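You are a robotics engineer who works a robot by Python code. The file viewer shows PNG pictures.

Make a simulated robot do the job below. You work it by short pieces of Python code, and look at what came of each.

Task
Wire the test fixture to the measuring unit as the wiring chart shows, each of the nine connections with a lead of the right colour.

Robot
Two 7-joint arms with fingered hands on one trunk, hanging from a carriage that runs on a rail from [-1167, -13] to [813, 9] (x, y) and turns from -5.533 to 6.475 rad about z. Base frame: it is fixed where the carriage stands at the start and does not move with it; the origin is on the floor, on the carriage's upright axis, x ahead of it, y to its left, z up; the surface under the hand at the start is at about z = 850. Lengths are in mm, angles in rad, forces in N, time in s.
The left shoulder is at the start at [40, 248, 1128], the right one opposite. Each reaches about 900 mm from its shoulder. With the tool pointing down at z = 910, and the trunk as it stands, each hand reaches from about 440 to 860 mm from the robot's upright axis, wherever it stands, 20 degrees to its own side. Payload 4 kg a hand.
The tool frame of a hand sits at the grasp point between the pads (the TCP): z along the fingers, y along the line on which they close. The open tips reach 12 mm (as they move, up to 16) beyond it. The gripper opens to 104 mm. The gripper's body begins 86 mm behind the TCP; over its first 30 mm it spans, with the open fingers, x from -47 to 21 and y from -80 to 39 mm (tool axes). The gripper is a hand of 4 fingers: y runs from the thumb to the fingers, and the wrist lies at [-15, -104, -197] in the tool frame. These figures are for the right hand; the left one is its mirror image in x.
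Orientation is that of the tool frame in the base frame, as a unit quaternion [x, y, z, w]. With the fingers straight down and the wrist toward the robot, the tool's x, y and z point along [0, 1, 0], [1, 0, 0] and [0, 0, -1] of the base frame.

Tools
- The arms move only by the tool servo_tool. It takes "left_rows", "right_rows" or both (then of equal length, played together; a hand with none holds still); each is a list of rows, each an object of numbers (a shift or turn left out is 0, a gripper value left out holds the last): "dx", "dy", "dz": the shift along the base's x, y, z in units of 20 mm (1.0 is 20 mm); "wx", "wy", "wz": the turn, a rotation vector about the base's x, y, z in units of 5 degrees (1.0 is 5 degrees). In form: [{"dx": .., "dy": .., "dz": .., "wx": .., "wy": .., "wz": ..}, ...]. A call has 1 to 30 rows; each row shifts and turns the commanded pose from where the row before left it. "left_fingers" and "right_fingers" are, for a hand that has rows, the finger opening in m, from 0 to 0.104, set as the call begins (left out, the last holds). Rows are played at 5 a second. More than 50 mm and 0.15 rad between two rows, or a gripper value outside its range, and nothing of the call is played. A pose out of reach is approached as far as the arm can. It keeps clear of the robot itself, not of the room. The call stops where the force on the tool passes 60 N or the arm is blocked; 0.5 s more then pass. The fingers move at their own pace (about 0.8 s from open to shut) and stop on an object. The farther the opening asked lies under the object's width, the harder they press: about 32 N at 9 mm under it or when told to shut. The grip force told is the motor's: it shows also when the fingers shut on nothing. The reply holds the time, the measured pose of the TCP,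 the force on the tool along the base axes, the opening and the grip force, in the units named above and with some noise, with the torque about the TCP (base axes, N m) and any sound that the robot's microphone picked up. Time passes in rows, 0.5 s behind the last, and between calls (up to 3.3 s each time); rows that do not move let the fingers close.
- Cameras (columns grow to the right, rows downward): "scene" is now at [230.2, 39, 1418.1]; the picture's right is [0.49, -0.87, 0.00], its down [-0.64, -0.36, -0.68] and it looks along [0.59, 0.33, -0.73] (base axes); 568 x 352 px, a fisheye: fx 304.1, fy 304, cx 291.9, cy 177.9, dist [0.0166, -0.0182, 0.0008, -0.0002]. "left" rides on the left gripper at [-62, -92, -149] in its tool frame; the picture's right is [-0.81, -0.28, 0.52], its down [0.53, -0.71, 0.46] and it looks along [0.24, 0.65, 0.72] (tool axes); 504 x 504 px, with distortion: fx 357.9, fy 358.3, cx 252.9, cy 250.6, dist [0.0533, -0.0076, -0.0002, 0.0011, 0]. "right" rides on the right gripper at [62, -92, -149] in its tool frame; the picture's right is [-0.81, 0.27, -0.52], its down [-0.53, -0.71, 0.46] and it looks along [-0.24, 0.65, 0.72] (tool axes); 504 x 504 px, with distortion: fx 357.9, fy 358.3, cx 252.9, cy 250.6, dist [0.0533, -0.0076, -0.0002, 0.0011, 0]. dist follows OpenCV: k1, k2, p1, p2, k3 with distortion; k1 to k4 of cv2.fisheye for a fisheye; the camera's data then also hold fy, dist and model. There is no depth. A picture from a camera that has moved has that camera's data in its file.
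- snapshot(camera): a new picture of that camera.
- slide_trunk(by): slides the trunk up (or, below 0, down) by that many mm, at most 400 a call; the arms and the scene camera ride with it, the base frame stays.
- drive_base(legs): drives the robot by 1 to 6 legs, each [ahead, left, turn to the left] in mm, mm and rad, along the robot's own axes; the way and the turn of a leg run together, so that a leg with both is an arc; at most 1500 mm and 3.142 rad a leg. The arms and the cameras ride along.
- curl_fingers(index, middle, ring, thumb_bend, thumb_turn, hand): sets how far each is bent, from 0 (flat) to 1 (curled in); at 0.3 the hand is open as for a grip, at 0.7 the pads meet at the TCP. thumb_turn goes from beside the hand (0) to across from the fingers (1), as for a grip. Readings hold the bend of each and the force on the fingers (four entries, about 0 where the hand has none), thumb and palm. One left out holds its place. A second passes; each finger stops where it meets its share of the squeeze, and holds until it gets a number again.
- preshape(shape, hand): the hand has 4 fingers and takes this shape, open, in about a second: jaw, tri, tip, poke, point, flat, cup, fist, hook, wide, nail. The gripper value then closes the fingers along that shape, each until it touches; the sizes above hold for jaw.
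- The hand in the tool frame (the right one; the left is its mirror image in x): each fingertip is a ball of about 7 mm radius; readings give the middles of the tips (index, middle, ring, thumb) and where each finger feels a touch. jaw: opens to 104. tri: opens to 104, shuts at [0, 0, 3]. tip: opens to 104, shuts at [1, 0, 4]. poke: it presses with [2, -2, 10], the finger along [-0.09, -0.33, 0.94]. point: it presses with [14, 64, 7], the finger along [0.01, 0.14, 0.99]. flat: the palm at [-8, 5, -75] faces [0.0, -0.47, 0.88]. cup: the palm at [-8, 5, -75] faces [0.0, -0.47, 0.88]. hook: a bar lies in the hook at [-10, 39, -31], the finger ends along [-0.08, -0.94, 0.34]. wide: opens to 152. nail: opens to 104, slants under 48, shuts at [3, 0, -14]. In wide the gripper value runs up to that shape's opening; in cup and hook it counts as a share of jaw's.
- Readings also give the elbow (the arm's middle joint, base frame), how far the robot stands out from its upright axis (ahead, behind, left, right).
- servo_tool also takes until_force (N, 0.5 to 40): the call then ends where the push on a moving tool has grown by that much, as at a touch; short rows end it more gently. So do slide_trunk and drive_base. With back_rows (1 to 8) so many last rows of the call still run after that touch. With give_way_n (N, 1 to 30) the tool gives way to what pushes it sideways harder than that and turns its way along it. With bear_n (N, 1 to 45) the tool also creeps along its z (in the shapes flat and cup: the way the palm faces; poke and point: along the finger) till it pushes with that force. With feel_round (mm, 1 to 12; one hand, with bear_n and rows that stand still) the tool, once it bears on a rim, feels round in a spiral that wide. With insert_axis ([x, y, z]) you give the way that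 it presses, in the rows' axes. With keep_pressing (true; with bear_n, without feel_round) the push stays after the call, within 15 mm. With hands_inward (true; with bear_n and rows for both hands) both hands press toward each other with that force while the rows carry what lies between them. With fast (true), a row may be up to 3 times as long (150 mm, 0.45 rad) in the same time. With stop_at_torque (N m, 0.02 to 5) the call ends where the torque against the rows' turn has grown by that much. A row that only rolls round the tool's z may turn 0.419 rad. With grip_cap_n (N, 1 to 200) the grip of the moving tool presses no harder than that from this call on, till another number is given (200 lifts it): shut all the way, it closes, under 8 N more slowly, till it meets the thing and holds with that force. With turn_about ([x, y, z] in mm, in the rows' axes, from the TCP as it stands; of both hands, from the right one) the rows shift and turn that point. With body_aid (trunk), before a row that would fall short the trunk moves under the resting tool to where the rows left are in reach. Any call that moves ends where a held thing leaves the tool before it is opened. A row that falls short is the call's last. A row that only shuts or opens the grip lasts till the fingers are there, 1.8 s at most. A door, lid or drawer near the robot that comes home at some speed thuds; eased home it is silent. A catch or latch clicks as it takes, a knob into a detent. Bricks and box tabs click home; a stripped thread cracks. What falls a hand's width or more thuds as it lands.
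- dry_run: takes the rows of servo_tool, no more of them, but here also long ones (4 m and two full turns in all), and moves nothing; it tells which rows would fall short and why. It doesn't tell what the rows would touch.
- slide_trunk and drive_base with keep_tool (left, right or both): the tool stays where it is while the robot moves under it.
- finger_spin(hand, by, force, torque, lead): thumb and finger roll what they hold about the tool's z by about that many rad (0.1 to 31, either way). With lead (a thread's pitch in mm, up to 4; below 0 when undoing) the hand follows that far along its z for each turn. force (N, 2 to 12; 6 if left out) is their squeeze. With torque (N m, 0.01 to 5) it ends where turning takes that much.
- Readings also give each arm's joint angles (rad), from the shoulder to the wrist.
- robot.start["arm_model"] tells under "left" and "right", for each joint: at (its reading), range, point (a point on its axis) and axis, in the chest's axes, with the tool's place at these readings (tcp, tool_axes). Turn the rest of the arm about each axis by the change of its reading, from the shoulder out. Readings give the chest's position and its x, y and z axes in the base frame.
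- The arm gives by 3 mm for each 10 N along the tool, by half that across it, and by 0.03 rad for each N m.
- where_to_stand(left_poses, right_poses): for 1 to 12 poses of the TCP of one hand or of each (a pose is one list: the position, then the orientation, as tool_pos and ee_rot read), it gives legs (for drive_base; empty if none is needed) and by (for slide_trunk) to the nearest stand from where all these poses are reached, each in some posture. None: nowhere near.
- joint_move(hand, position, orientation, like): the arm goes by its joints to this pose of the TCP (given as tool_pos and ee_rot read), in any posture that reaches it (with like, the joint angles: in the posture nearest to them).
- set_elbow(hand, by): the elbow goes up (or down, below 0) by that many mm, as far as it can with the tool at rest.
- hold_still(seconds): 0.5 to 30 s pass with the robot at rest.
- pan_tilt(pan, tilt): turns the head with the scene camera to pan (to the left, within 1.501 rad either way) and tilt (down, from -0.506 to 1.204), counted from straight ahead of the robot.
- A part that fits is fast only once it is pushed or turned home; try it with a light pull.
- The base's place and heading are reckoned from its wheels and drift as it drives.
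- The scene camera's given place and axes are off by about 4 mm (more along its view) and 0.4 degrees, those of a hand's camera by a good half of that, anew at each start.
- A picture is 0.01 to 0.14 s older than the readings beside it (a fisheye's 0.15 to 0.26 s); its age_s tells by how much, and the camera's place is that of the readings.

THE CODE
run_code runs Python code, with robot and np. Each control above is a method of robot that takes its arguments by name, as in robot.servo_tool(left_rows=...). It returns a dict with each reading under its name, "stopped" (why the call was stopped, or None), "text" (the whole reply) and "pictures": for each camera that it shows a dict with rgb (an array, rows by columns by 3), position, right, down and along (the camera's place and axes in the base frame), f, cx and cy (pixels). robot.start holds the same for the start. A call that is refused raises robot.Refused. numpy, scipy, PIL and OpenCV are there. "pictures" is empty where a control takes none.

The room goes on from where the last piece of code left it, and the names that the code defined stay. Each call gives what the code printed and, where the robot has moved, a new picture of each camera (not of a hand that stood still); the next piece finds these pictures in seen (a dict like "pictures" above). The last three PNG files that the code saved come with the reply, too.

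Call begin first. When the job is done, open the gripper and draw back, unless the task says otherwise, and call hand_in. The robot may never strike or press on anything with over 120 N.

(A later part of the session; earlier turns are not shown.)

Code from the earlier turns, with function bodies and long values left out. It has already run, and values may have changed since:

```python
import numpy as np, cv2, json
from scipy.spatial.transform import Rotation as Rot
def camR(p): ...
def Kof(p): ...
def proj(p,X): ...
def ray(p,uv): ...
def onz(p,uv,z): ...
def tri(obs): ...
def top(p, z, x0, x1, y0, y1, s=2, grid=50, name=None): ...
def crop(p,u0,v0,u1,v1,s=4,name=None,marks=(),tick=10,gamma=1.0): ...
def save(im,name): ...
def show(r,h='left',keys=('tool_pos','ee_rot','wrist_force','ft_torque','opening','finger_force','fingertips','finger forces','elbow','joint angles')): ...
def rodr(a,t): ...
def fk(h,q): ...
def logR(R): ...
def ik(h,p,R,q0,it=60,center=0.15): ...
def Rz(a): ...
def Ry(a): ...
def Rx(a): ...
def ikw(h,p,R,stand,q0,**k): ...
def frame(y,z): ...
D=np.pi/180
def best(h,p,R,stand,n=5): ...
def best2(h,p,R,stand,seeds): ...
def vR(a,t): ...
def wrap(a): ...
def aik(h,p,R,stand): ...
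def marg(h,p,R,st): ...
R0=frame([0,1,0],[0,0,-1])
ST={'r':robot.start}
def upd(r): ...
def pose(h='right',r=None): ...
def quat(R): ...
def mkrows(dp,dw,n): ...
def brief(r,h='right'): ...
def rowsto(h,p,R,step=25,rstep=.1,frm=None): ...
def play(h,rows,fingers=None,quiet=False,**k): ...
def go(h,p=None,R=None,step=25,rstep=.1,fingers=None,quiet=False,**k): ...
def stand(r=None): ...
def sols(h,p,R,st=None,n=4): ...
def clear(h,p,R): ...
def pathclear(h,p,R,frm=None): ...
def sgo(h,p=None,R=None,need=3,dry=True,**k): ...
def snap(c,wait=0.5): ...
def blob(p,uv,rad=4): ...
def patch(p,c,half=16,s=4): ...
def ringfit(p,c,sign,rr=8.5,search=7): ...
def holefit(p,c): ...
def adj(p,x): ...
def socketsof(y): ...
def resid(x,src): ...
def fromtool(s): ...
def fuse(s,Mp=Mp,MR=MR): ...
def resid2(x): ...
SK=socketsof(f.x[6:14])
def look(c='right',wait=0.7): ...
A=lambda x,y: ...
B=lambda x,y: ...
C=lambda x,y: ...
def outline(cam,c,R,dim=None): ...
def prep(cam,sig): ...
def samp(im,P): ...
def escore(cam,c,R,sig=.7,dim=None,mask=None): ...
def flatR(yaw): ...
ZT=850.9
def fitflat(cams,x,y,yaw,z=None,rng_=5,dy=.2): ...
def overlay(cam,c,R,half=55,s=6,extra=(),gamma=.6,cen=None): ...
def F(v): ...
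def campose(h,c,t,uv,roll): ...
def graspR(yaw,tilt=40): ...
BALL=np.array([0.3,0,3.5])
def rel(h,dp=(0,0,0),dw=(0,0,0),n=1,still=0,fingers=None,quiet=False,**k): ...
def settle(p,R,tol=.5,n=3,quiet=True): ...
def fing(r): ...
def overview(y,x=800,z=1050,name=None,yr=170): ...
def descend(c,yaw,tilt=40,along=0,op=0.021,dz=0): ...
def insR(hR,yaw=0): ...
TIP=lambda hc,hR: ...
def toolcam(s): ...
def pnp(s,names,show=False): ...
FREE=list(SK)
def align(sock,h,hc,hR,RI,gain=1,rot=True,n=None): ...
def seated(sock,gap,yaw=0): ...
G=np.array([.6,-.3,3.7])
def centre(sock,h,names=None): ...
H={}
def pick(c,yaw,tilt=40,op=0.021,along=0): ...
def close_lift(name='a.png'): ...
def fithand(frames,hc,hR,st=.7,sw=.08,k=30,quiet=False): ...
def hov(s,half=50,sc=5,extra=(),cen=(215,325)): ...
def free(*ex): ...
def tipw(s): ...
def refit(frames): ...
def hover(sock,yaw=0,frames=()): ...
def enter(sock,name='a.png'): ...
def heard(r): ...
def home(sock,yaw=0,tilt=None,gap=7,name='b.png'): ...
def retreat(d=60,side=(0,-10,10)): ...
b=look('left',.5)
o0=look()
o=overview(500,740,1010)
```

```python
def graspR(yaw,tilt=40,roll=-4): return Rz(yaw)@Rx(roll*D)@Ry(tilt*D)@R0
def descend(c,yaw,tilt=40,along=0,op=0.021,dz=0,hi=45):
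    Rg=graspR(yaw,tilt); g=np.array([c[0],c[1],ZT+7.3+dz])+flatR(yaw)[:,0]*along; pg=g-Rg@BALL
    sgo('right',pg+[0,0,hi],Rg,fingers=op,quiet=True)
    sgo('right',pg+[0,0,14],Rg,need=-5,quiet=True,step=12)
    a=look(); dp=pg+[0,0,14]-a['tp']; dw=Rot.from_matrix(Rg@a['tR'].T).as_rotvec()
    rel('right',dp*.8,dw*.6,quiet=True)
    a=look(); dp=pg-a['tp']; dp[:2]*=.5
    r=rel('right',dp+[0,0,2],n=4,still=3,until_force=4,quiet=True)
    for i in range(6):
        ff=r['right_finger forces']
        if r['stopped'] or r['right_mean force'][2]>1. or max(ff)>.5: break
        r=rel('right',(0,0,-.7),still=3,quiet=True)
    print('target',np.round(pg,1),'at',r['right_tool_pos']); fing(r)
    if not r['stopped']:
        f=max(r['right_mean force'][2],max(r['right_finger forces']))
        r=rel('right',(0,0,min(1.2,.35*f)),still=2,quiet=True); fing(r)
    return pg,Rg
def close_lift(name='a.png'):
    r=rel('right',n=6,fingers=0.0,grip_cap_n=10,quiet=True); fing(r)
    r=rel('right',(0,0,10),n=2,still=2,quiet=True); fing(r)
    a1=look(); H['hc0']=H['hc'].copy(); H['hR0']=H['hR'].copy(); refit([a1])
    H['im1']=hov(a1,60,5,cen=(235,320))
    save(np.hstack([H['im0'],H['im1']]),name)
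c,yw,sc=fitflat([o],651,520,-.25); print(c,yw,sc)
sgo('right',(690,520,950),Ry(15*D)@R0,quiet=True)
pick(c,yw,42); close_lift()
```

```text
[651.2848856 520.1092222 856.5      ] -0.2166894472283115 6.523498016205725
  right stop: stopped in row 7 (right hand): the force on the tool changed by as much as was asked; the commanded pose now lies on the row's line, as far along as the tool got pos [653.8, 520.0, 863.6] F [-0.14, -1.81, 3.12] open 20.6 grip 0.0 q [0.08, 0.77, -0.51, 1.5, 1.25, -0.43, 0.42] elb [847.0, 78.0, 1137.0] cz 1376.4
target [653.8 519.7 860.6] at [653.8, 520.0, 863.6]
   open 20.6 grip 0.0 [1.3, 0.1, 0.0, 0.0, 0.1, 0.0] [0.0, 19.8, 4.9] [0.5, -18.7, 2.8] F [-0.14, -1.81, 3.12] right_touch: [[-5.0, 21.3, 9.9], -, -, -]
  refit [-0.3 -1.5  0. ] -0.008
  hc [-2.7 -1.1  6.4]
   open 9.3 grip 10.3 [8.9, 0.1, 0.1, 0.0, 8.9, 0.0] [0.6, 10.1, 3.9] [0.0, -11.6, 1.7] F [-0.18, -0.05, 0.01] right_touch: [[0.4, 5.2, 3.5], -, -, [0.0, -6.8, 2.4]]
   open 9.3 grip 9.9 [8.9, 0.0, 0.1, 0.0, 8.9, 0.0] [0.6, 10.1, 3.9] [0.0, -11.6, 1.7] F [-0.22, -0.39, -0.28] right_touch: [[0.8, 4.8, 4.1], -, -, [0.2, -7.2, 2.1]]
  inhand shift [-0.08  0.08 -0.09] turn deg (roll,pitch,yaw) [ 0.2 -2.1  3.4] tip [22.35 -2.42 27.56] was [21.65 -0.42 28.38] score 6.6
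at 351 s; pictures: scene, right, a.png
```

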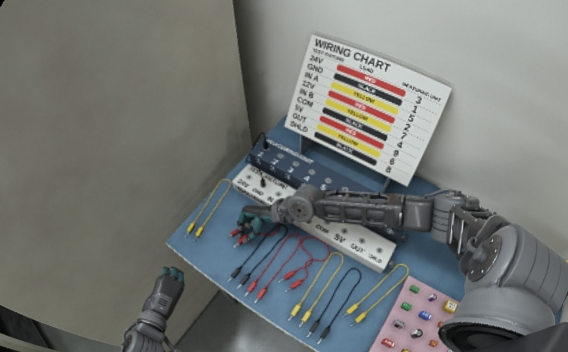

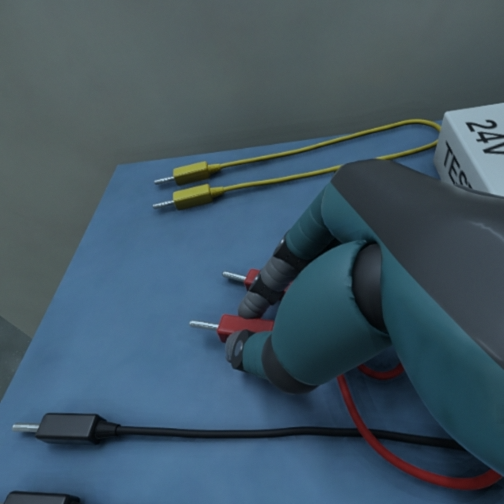

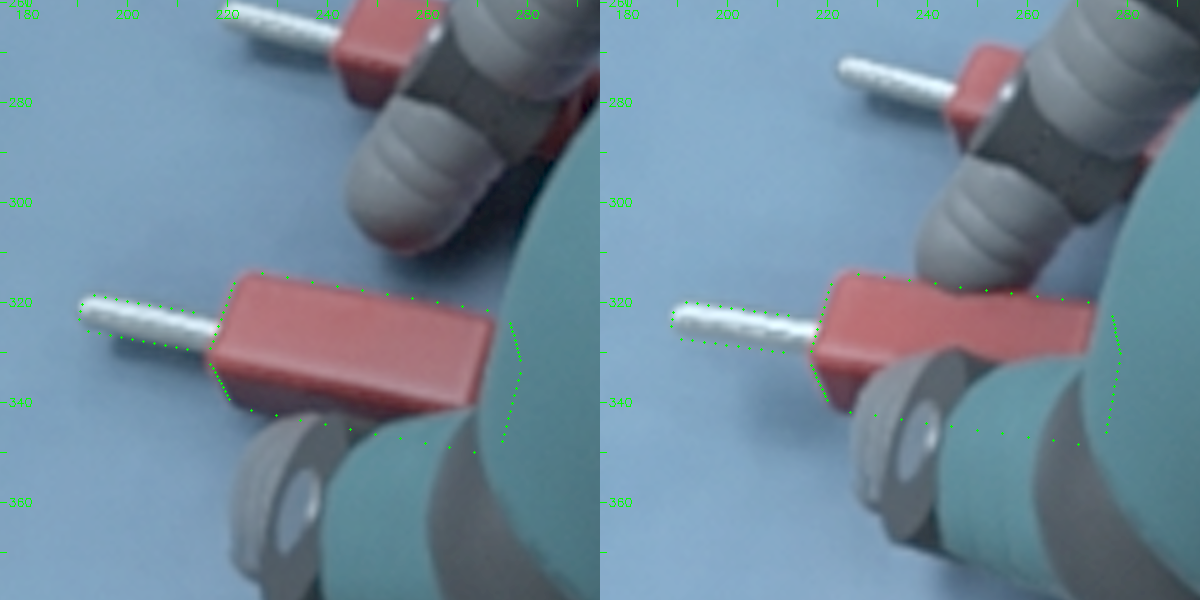

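```python
rel('right',(0,0,-9.5),n=3,still=1,quiet=True)
r=rel('right',n=4,fingers=0.021,quiet=True)
rel('right',(0,0,25),n=2,quiet=True)
def graspR(yaw,tilt=37,roll=-1.5): return Rz(yaw)@Rx(roll*D)@Ry(tilt*D)@R0
def descend(c,yaw,tilt=37,along=0,op=0.021,dz=0,hi=45):
    Rg=graspR(yaw,tilt); g=np.array([c[0],c[1],ZT+8.3+dz])+flatR(yaw)[:,0]*along; pg=g-Rg@BALL
    sgo('right',pg+[0,0,hi],Rg,fingers=op,quiet=True)
    sgo('right',pg+[0,0,14],Rg,need=-5,quiet=True,step=12)
    a=look(); dp=pg+[0,0,14]-a['tp']; dw=Rot.from_matrix(Rg@a['tR'].T).as_rotvec()
    rel('right',dp*.8,dw*.6,quiet=True)
    a=look(); dp=pg-a['tp']; dp[:2]*=.5
    r=rel('right',dp+[0,0,2.5],n=4,still=3,until_force=5,quiet=True)
    for i in range(7):
        ff=r['right_finger forces']
        if r['stopped'] or r['right_mean force'][2]>2. or max(ff)>.5: break
        r=rel('right',(0,0,-.7),still=3,quiet=True)
    print('target',np.round(pg,1),'at',r['right_tool_pos']); fing(r)
    f=max(r['right_finger forces'])
    if not r['stopped'] and f>1.2:
        r=rel('right',(0,0,min(1.,.25*f)),still=2,quiet=True); fing(r)
    return pg,Rg
def close_lift(name='a.png',cap=8):
    r=rel('right',n=7,fingers=0.0,grip_cap_n=cap,quiet=True); fing(r)
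    r=rel('right',(0,0,10),n=2,still=2,quiet=True); fing(r)
    a1=look(); H['hc0']=H['hc'].copy(); H['hR0']=H['hR'].copy(); refit([a1])
    t=np.array(a1['tips']); print('  grip point in plug frame',np.round(H['hR'].T@((t[0]+t[3])/2-H['hc']),1))
    H['im1']=hov(a1,60,5,cen=(235,320))
    save(np.hstack([H['im0'],H['im1']]),name)
o=overview(500,720,980)
c,yw,sc=fitflat([o],c[0],c[1],yw); print(c,yw,sc)
pick(c,yw,37); close_lift()
```

```text
[649.51263365 518.81198262 856.5       ] -0.2669675196507394 6.4047966660565665
target [651.8 518.3 861.8] at [653.6, 518.7, 862.3]
   open 21.5 grip 0.1 [2.3, 0.0, 0.0, 0.1, 0.0, 0.0] [0.3, 16.6, 4.6] [-0.7, -17.9, 2.3] F [0.73, 0.02, 1.45] right_touch: [[-5.3, 17.2, 11.3], -, -, -]
   open 20.4 grip 0.1 [1.4, 0.0, 0.0, 0.0, 0.0, 0.0] [0.1, 18.2, 3.9] [-0.7, -17.9, 2.3] F [0.0, -0.25, 1.29] right_touch: [[-6.3, 19.0, 12.5], -, -, -]
  refit [ 1.5 -0.3  0. ] 0.016
  hc [-2.5 -0.1  4.9]
   open 7.6 grip 8.1 [7.4, 0.0, 0.0, 0.0, 7.5, 0.0] [0.9, 11.2, 4.5] [0.3, -11.0, 3.1] F [0.12, -0.11, 0.12] right_touch: [[1.1, 5.9, 4.3], -, -, [0.1, -5.6, 3.5]]
   open 7.6 grip 8.1 [7.4, 0.0, 0.1, 0.1, 7.4, 0.0] [0.9, 11.2, 4.5] [0.3, -11.0, 3.1] F [0.04, -0.07, 0.12] right_touch: [[-0.1, 6.2, 4.3], -, -, [0.2, -6.6, 2.5]]
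  inhand shift [ 0.25 -0.32  0.26] turn deg (roll,pitch,yaw) [ 0.6 -0.1  2.3] tip [24.06 -1.88 24.74] was [23.8  -0.29 24.55] score 6.5
  grip point in plug frame [ 1.4 -0.4  2.8]
at 375 s; pictures: scene, right, a.png
```

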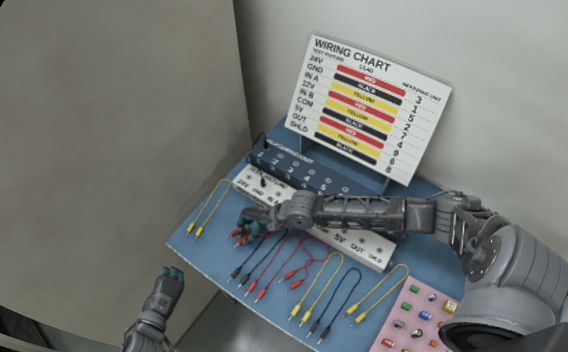

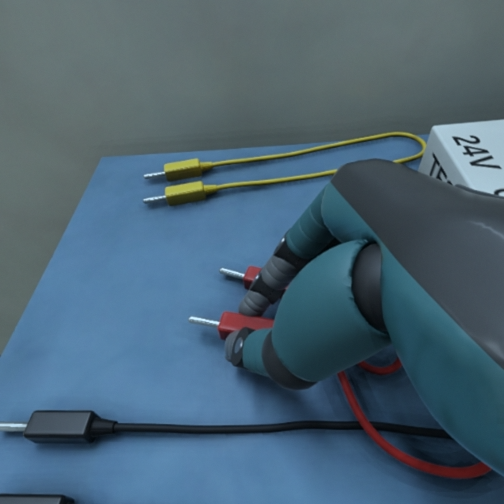

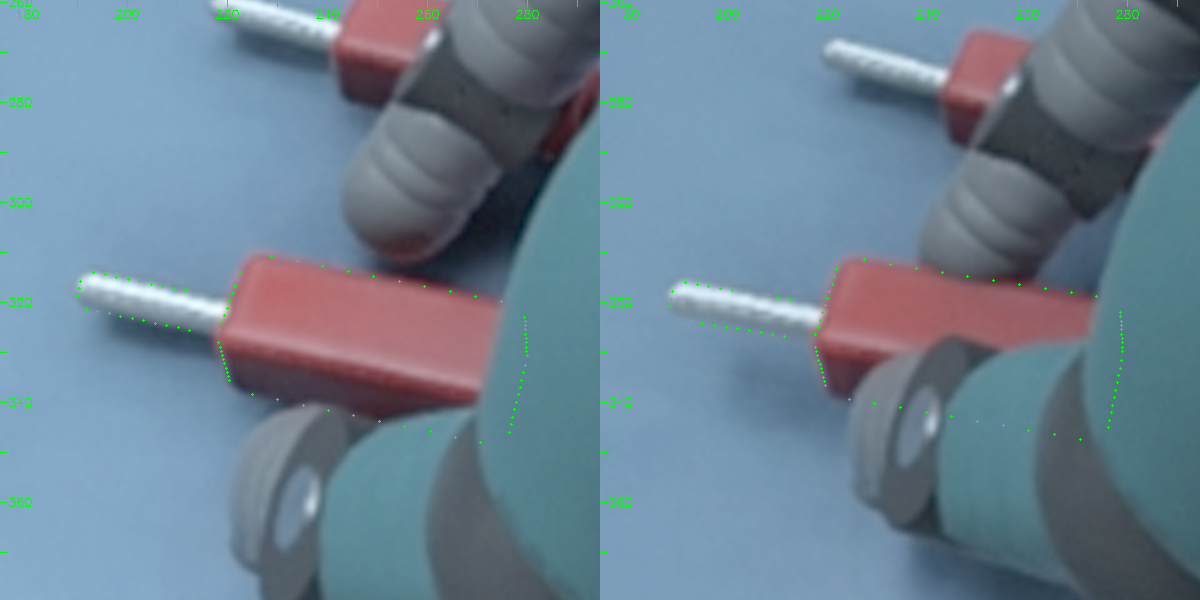

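```python
def carry(sock,yaw=0,via=None):
    RI=insR(H['hR'],yaw); p,R=pose(); S=SK[sock]
    via=via or [(max(p[0]+40,690),p[1]*.7+S[1]*.3,950),(790,p[1]*.2+S[1]*.8,1012 if sock[0]=='U' else 985)]
    sgo('right',via[0],Ry(10*D)@R0,step=12,rstep=.07,quiet=True)
    for v in via[1:]: r=sgo('right',v,RI,step=12,rstep=.07,quiet=True)
    brief(r); a2=look(); fing(ST['r']); refit([a2]); return a2
a2=carry('U3'); hover('U3'); enter('U3')
b=look('left',.5); crop(b,200,0,460,260,3,'c.png',gamma=.7)
```

```text
right stop: None pos [788.6, 516.5, 1009.3] F [-0.2, 0.0, -0.7] open 7.6 grip 7.6 q [0.44, 0.88, -0.9, 1.91, -0.22, -1.54, 0.54] elb [870.0, 141.0, 1183.0] cz 1376.5
   open 7.4 grip 8.1 [7.8, 0.1, 0.0, 0.0, 7.8, 0.1] [0.9, 11.2, 4.5] [1.3, -10.6, 2.7] F [-0.14, 0.0, -0.07] right_touch: [[1.0, 6.2, 4.1], -, -, [1.5, -6.3, 2.9]]
  inhand shift [ 0.49 -1.    0.11] turn deg (roll,pitch,yaw) [-0.2 -2.2 -0.3] tip [25.09 -0.96 23.75] was [23.8  -0.09 24.55] score 7.5
   open 6.8 grip 7.7 [7.9, 0.1, 0.0, 0.0, 7.9, 0.1] [1.3, 11.3, 3.8] [0.1, -10.4, 3.5] F [-0.08, -0.16, -0.15] right_touch: [[1.1, 6.1, 4.3], -, -, [-0.3, -5.7, 2.9]]
  inhand shift [ 0.56 -0.67  0.63] turn deg (roll,pitch,yaw) [-0.9 -2.2  1.9] tip [25.09 -1.66 24.3 ] was [23.8   0.06 24.55] score 7.5
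  pnp ['F1', 'U2', 'U3', 'U4'] [ 0.98 -0.69 -0.44] [ 0.06 -0.02 -0.06 -0.08 -0.13  0.4   0.07 -0.09]
  tip-socket [ 0.22 -0.62 17.77] turn [2.  0.3 0. ]
  pnp ['F1', 'U2', 'U3', 'U4'] [0.12 0.21 0.37] [-0.09  0.06 -0.08  0.14  7.06 -1.09 -0.11  0.11]
  tip-socket [-0.5   0.94  6.62] turn [0. 0. 0.]
  at [ 0.04 -0.11  3.66]
   z -1.3 [-0.13, 0.36, -0.37] 8.1 [1.3, 11.3, 3.8] [0.8, -10.9, 2.8]
   z -2.7 [-0.14, 0.23, -0.17] 7.9 [1.3, 11.3, 3.8] [0.8, -10.9, 2.8]
   z -3.5 [-0.04, 0.27, 0.3] 7.9 [1.3, 11.3, 3.8] [0.8, -10.9, 2.8]
   z -5.3 [0.25, 0.22, 0.74] 8.2 [1.3, 11.3, 3.8] [0.8, -10.9, 2.8]
   z -6.6 [-0.43, -0.2, 2.41] 8.4 [1.3, 11.3, 3.8] [0.2, -11.2, 2.8]
   z -7.3 [-0.35, 0.33, 3.12] 7.8 [1.3, 11.3, 3.8] [0.2, -11.2, 2.8]
   z -9.4 [-0.09, 0.42, 2.75] 8.3 [1.3, 11.3, 3.8] [0.2, -11.2, 2.8]
   z -11.0 [0.0, 0.36, 2.16] 7.8 [1.3, 11.3, 3.8] [0.2, -11.2, 2.8]
   z -13.2 [-0.21, 0.37, 2.64] 8.1 [1.3, 11.3, 3.8] [0.2, -11.2, 2.8]
  at [ -0.35   0.5  -12.23]
at 402 s; pictures: scene, right, a.png, c.png
```

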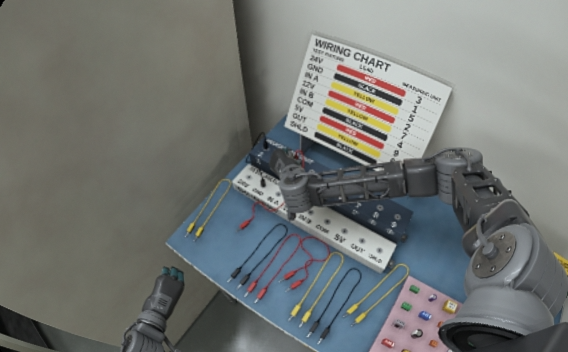

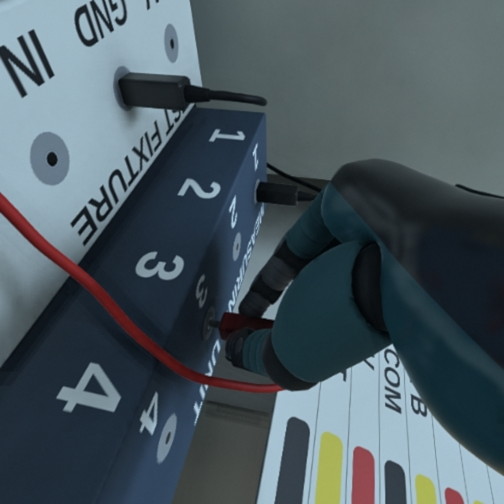

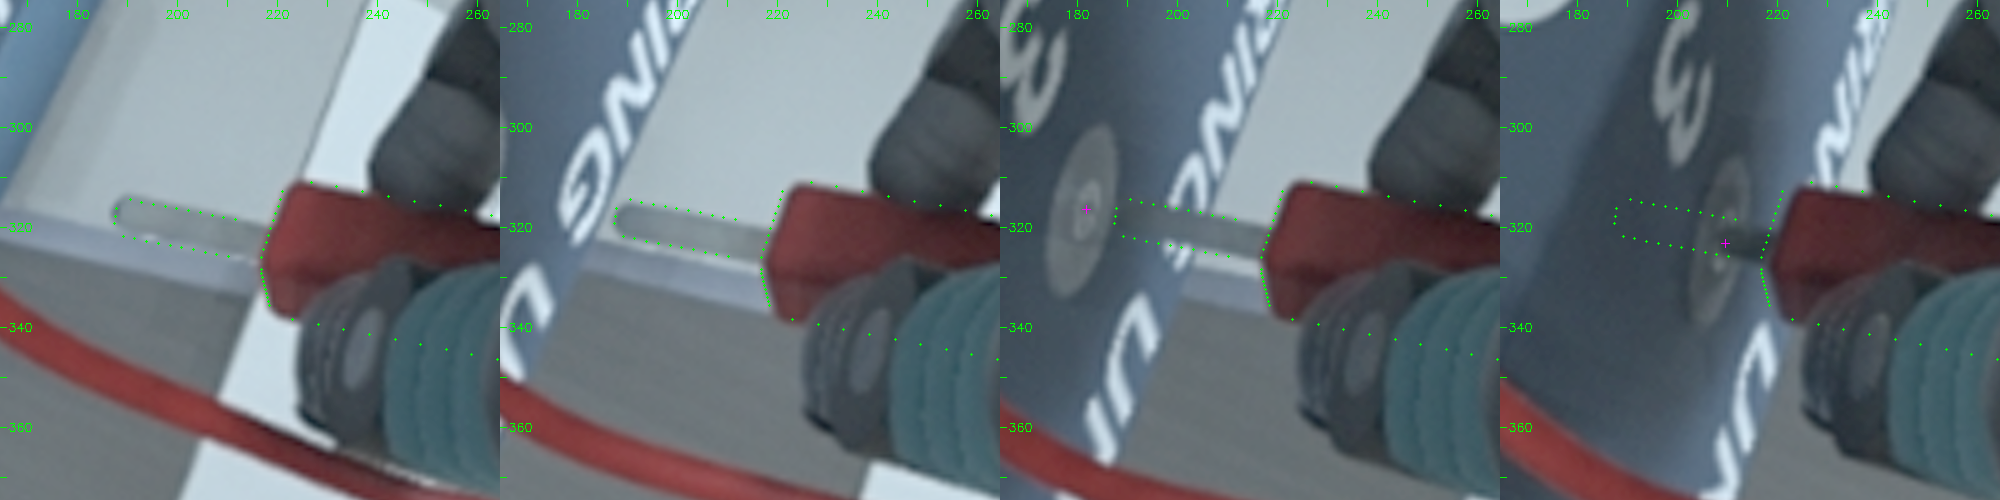

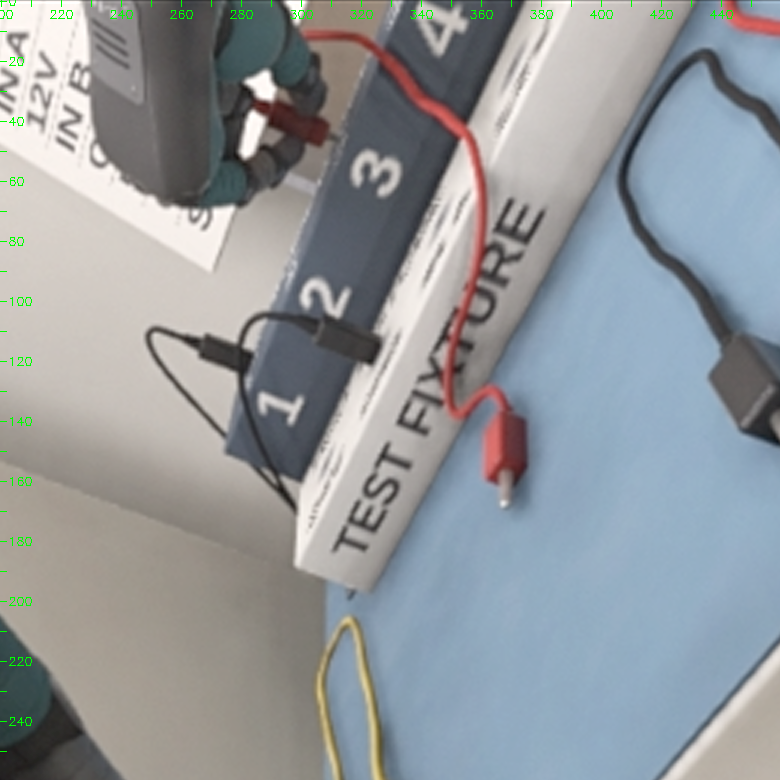

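```python
def align(sock,h,hc,hR,RI,gain=1,rot=True,n=None):
    s,used=pnp(look(),FREE if h>5 else free(sock))
    tip=s['tp']+s['tR']@TIP(hc,hR); dp=SK[sock]+[0,0,h]-tip
    dw=Rot.from_matrix(RI@s['tR'].T).as_rotvec() if rot else np.zeros(3)
    print('  tip-socket',np.round(tip-SK[sock],2),'turn',np.round(dw/D,1),used)
    n=n or int(1+max(np.linalg.norm(dp)/8,np.linalg.norm(dw)/.04))
    return rel('right',dp*gain,dw,n=n,turn_about=(tip-s['tp']).tolist(),quiet=True) if rot else rel('right',dp*gain,n=n,quiet=True)
def hover(sock,yaw=0,frames=()):
    RI=insR(H['hR'],yaw); pt=SK[sock]-RI@TIP(H['hc'],H['hR'])
    sgo('right',pt+[0,0,40],RI,step=12,rstep=.07,quiet=True,need=0); f1=look()
    sgo('right',pt+[0,0,18],RI,step=12,quiet=True,need=0); f2=look(); fing(ST['r'])
    refit(list(frames)+[f1,f2]); RI=insR(H['hR'],yaw)
    align(sock,8,H['hc'],H['hR'],RI)
    align(sock,3,H['hc'],H['hR'],RI,rot=False)
    s,used=pnp(look(),free(sock)); e=tipw(s)-SK[sock]; print('  at',np.round(e,2),used)
    H['e']=e; H['ims']=[hov(f1),hov(f2),hov(s,extra=[proj(s,SK[sock])])]
if home('U3',gap=6): print(retreat(side=(0,10,10)))
b=look('left',.5); crop(b,200,0,460,260,3,'c.png',gamma=.7)
```

```text
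centre by [3.  0.6 5.1] [-2.4  2.2  0.1]
  grip point [-0.2  0.  24.6]
   open 6.9 grip 24.8 [23.3, 0.0, 0.0, 0.0, 22.7, 0.0] [0.9, 8.9, 3.4] [0.9, -10.8, 2.1] F [0.32, 0.26, 0.18] right_touch: [[0.9, 5.5, 3.5], -, -, [1.0, -6.1, 1.8]]
    2.5 [-0.1, 0.12, 2.1] 25.1 [1.1, 10.4, 4.6] [0.1, -10.8, 2.6] 
    5.0 [-0.32, -0.23, 5.92] 25.1 [1.1, 10.4, 4.6] [-0.6, -10.9, 1.9] 
    6.5 [-0.83, -0.36, 7.88] 24.8 [1.1, 10.4, 4.6] [-0.6, -10.9, 1.9] 
    8.0 [-1.19, -1.28, 10.58] 25.0 [0.8, 9.1, 4.4] [-0.6, -10.9, 1.9] 
    9.5 [-1.63, -2.75, 12.32] 24.8 [0.8, 9.1, 4.4] [-0.6, -10.9, 1.9] 
    11.0 [-2.18, -3.43, 14.46] 25.1 [0.8, 9.1, 4.4] [-0.6, -10.9, 1.9] 
    12.5 [-2.51, -4.35, 16.54] 24.9 [0.8, 9.1, 4.4] [-0.6, -10.9, 1.9] 
    14.0 [-2.85, -4.56, 16.17] 25.2 [0.8, 9.1, 4.4] [-3.0, -11.0, 1.5] 
    15.5 [-3.09, -4.82, 16.46] 24.7 [0.6, 9.4, 3.2] [-3.9, -11.3, 2.1] 
    17.0 [-3.4, -3.86, 17.37] 25.0 [1.5, 8.5, 2.8] [-5.9, -10.7, 2.6] 
no snap
at 425 s; pictures: scene, right, b.png, c.png
```

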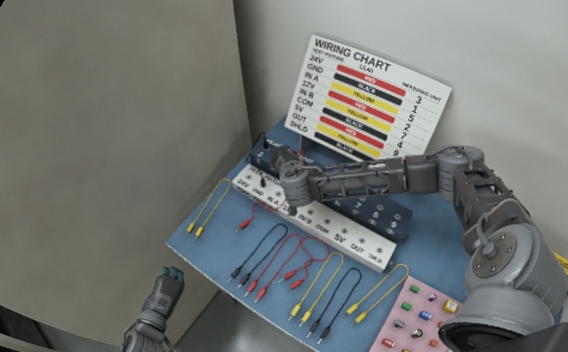

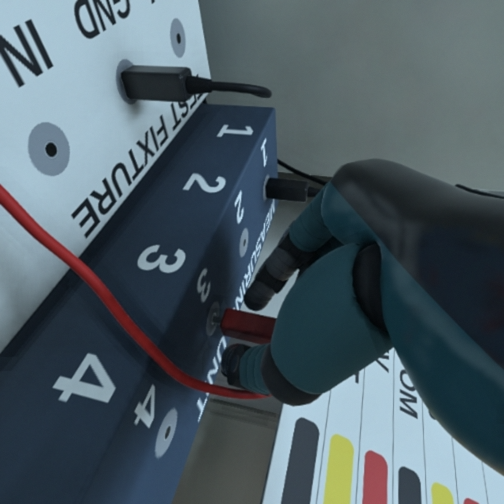

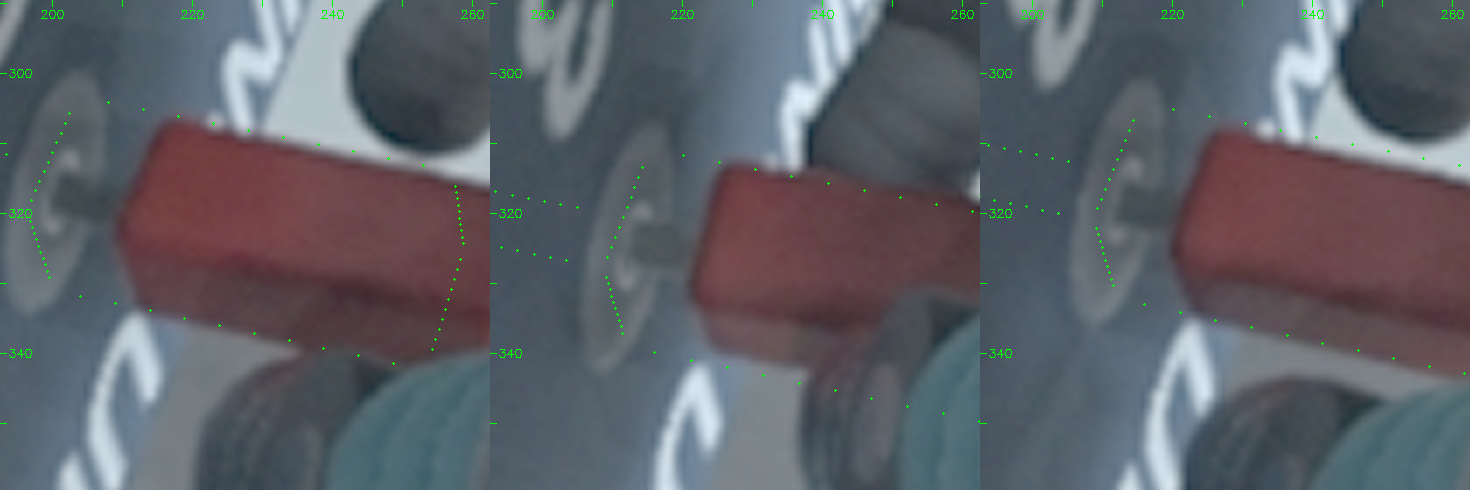

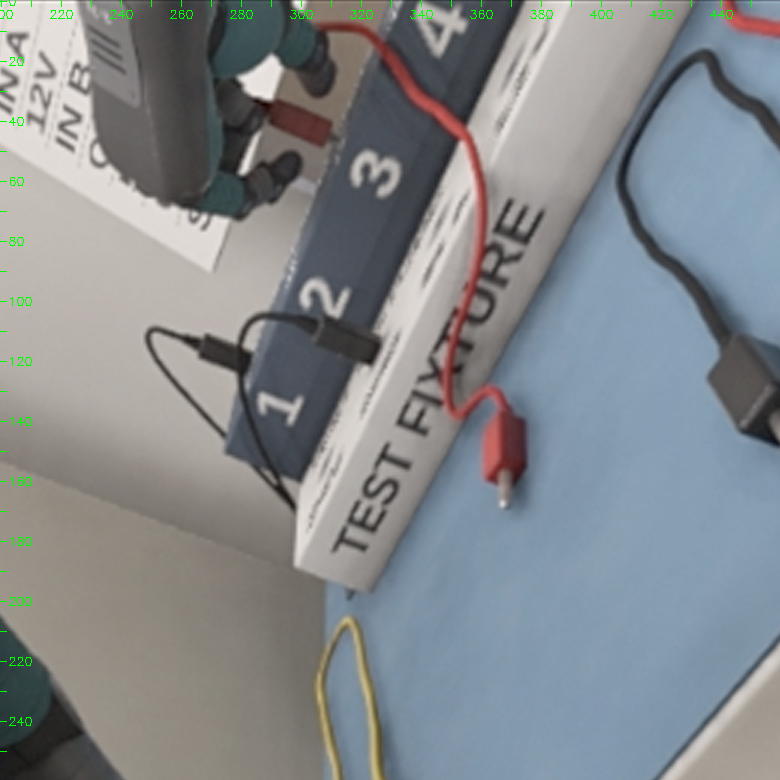

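```python
def home(sock,yaw=0,tilt=48,gap=6,name='b.png',cap=25,fmax=20,hg=17):
    Rn=Rz(yaw)@Ry((tilt-90)*D)@R0
    if ST['r'].get('right_mean force',[0,0,0])[2]>2: rel('right',(0,0,1),quiet=True)
    r=rel('right',n=4,fingers=0.02,quiet=True)
    s,_=pnp(look(),free(sock)); g=s['tp']+s['tR']@G
    dp=SK[sock]+[0,0,hg+gap]-g; dw=Rot.from_matrix(Rn@s['tR'].T).as_rotvec(); print('  centre by',np.round(dp,1),np.round(dw/D,1))
    rel('right',dp,dw,n=4,turn_about=(s['tR']@G).tolist(),quiet=True)
    s0,_=pnp(look(),free(sock)); e=s0['tp']+s0['tR']@G-SK[sock]; print('  grip point',np.round(e,1))
    if np.abs(e[:2]).max()>.8: rel('right',(-e[0],-e[1],0),quiet=True)
    r=rel('right',n=6,fingers=0.0,grip_cap_n=cap,quiet=True); fing(r)
    snapd=False; z=0; F=np.array(r['right_mean force'])
    for i in range(18):
        st=2.5 if F[2]<4 else 1.5
        lat=np.clip(F[:2]*.35,-.8,.8)
        r=rel('right',(lat[0],lat[1],-st),still=3,quiet=True); z+=st
        F=np.array(r['right_mean force']); print('   ',z,F,r['right_finger_force'],r['right_fingertips'][0],r['right_fingertips'][3],heard(r))
        if 'snap' in heard(r): snapd=True
        if (snapd and F[2]>12.5) or F[2]>fmax or abs(r['right_fingertips'][0][0]-r['right_fingertips'][3][0])>7: break
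    s1,_=pnp(look(),free(sock))
    rel('right',(0,0,min(9,F[2]*.55)),n=2,still=1,quiet=True)
    r=rel('right',n=4,fingers=0.022,quiet=True)
    s2,_=pnp(look(),free(sock))
    save(np.hstack([overlay(s,*seated(sock,0,yaw),half=35,s=6,cen=(228,325),gamma=.5) for s in (s0,s1,s2)]),name)
    print('SNAP' if snapd else 'no snap')
    if snapd and sock in FREE: FREE.remove(sock)
    return snapd
if home('U3',gap=6): print(retreat(side=(0,10,10)))
```

```text
centre by [-1.   0.1  5.5] [-0.1 10.9  0.1]
  grip point [-0.4  0.  23. ]
   open 5.0 grip 24.8 [24.7, 0.0, 0.0, 0.0, 23.5, 0.1] [1.3, 10.2, 3.8] [1.1, -11.2, 1.5] F [0.1, 0.91, 0.08] right_touch: [[0.7, 6.2, 3.7], -, -, [0.9, -6.1, 2.0]]
    2.5 [0.02 0.17 4.5 ] 24.7 [1.3, 10.2, 3.8] [-0.2, -10.8, 1.7] 
    4.0 [-0.02 -0.52  6.84] 25.0 [1.3, 10.2, 3.8] [-0.2, -10.8, 1.7] 
    5.5 [-0.71 -1.13  9.06] 24.9 [0.6, 9.2, 3.5] [-1.6, -11.1, 2.5] 
    7.0 [-1.1  -2.15 10.67] 25.1 [0.6, 9.2, 3.5] [-1.6, -11.1, 2.5] 
    8.5 [-0.67 -1.25 11.49] 25.4 [0.6, 9.2, 3.5] [-1.6, -11.1, 2.5] 
    10.0 [-0.3  -2.05 12.49] 24.9 [0.6, 9.2, 3.5] [-1.6, -11.1, 2.5] 
    11.5 [-0.05  0.93  8.77] 25.3 [0.6, 9.2, 3.5] [0.2, -11.3, 2.4] heard: snap
    13.0 [ 0.49 -0.59 10.39] 24.9 [0.6, 9.2, 3.5] [0.2, -11.3, 2.4] 
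    14.5 [-0.22 -1.7  12.34] 24.9 [0.6, 9.2, 3.5] [0.2, -11.3, 2.4] 
    16.0 [-0.18 -1.   15.86] 25.0 [0.6, 9.2, 3.5] [0.2, -11.3, 2.4] 
SNAP
True
at 449 s; pictures: scene, right, b.png
```

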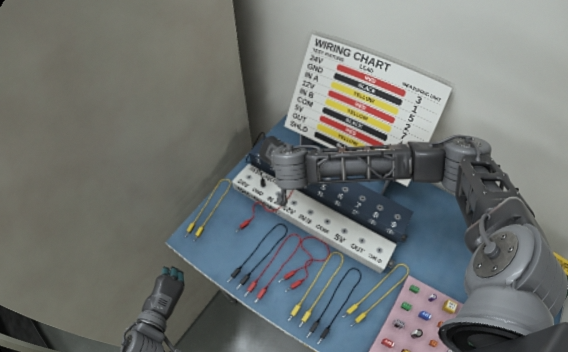

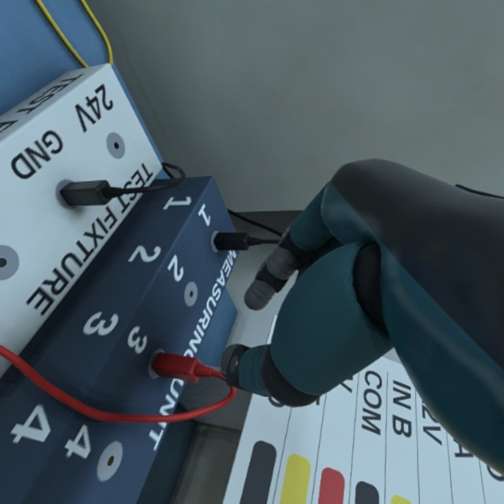

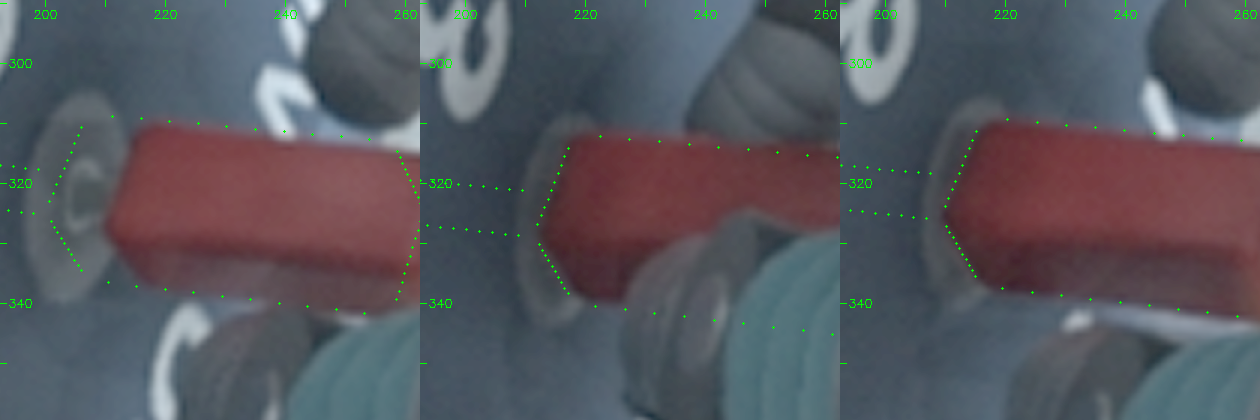

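```python
def survey(y,x=740,z=1020,name='a.png',xr=(520,900),w=150):
    p,R=pose()
    if p[0]>780: sgo('right',(p[0]-30,p[1],max(p[2],1045)),Ry(-28*D)@R0,quiet=True,until_force=6)
    o=overview(y,x,z)
    top(o,856.5,xr[0],xr[1],y+40-w,min(y+40+w,740),2.5,name=name); return o
o=survey(510,750)
```

```text
at 454 s; pictures: scene, right, a.png
```

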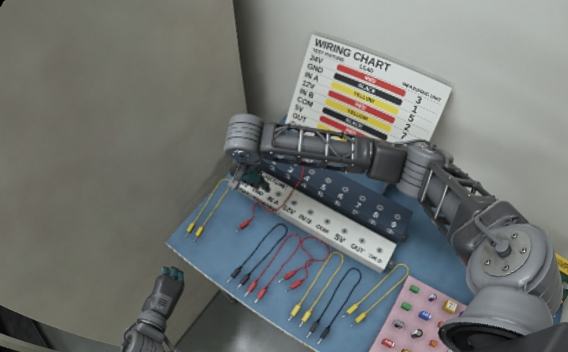

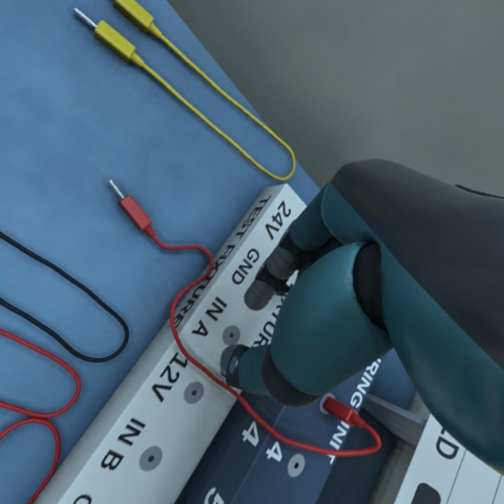

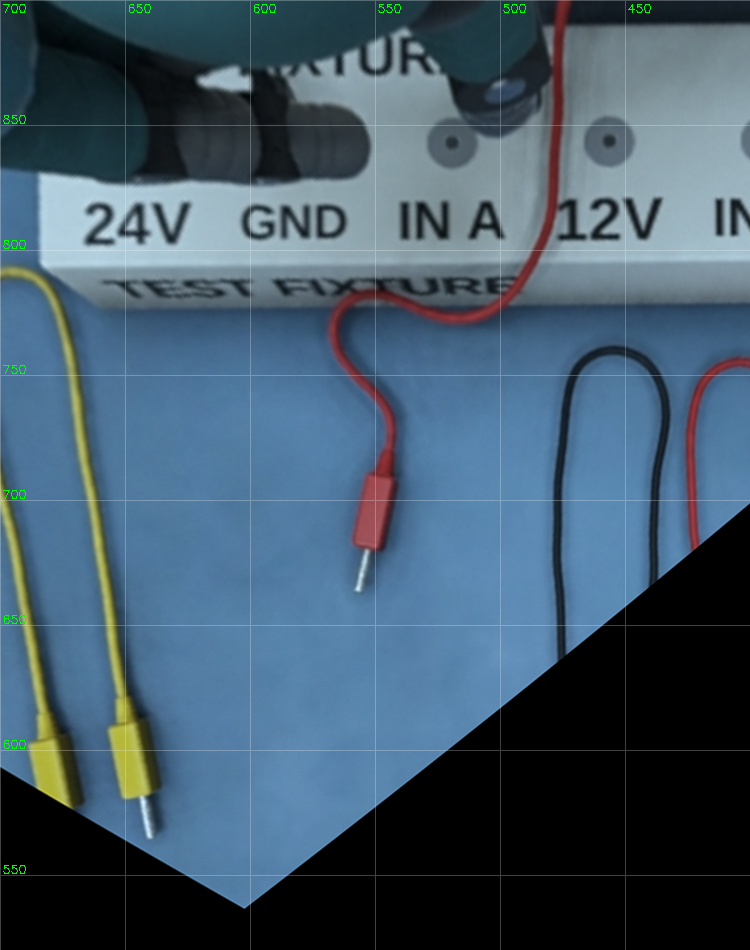

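```python
c,yw,sc=fitflat([o],696,551,-.15); print(c,yw,sc)
sgo('right',(710,545,960),Ry(10*D)@R0,quiet=True)
pick(c,yw,31); close_lift()
```

```text
[695.1500844  549.72354633 856.5       ] -0.2192971994549203 6.840300828213205
target [697.2 549.3 862. ] at [697.8, 549.7, 863.7]
   open 20.5 grip 0.0 [2.5, 0.0, 0.1, 0.1, 0.0, 0.1] [0.2, 17.1, 3.9] [0.3, -19.2, 2.5] F [0.17, -0.03, 1.41] right_touch: [[-5.2, 17.8, 11.3], -, -, -]
   open 21.8 grip 0.1 [0.8, 0.0, 0.0, 0.0, 0.0, 0.0] [0.2, 17.1, 3.9] [0.3, -19.2, 2.5] F [-0.14, -0.52, 1.46] right_touch: [[-5.4, 17.6, 11.1], -, -, -]
  refit [0.2 1.4 0. ] 0.024
  hc [-1.6  0.1  6.7]
   open 8.6 grip 7.9 [7.3, 0.0, 0.1, 0.0, 7.4, 0.0] [1.0, 9.3, 4.0] [0.2, -12.8, 2.0] F [0.13, -0.09, 0.02] right_touch: [[0.8, 4.7, 5.2], -, -, [0.5, -8.1, 2.3]]
   open 8.6 grip 8.3 [7.4, 0.0, 0.0, 0.0, 7.4, 0.0] [1.0, 9.3, 4.0] [0.2, -12.8, 2.0] F [0.15, 0.0, -0.25] right_touch: [[1.0, 4.4, 4.0], -, -, [-0.2, -7.9, 2.0]]
  inhand shift [-0.06  0.13 -0.19] turn deg (roll,pitch,yaw) [1.8 0.  1.3] tip [26.4  -3.24 23.43] was [26.51 -2.5  23.62] score 6.4
  grip point in plug frame [ 0.1 -0.   4.2]
at 471 s; pictures: scene, right, a.png
```

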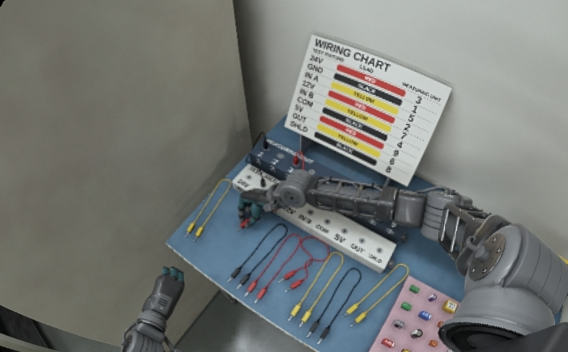

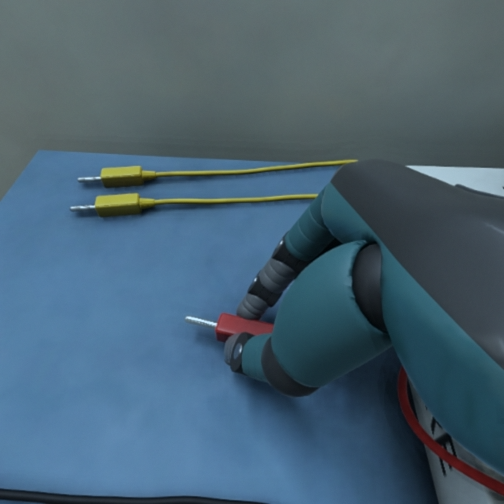

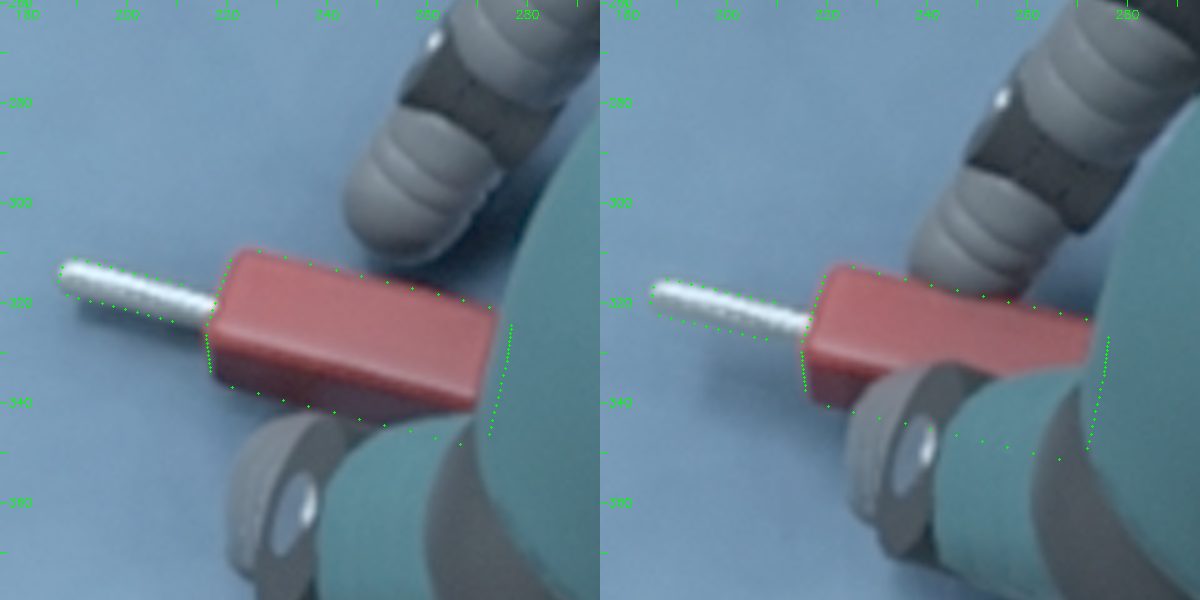

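```python
def graspR(yaw,tilt=37,roll=0.5): return Rz(yaw)@Rx(roll*D)@Ry(tilt*D)@R0
a2=carry('F1',via=[(715,565,960),(780,630,1030),(815,655,1025)])
b=look('left',0); sc_=snap('scene',0)
save(np.hstack([crop(b,170,0,430,260,3,gamma=.7),crop(sc_,200,100,330,230,6,gamma=.7)]),'c.png')
```

```text
right stop: None pos [816.6, 655.7, 1026.7] F [-0.5, -0.5, -1.4] open 8.0 grip 7.6 q [0.76, 0.64, -0.98, 1.37, -0.23, -1.34, 0.39] elb [813.0, 233.0, 1188.0] cz 1376.3
   open 8.0 grip 8.1 [7.3, 0.0, 0.0, 0.0, 7.3, 0.0] [1.0, 9.3, 4.0] [1.1, -13.1, 2.8] F [0.27, 0.03, -0.13] right_touch: [[1.4, 4.5, 3.9], -, -, [0.6, -8.1, 3.0]]
  inhand shift [ 0.66 -0.44 -0.41] turn deg (roll,pitch,yaw) [ 1.2 -4.  -0.9] tip [28.54 -2.71 21.35] was [26.51 -2.65 23.62] score 6.2
at 481 s; pictures: scene, right, c.png
```

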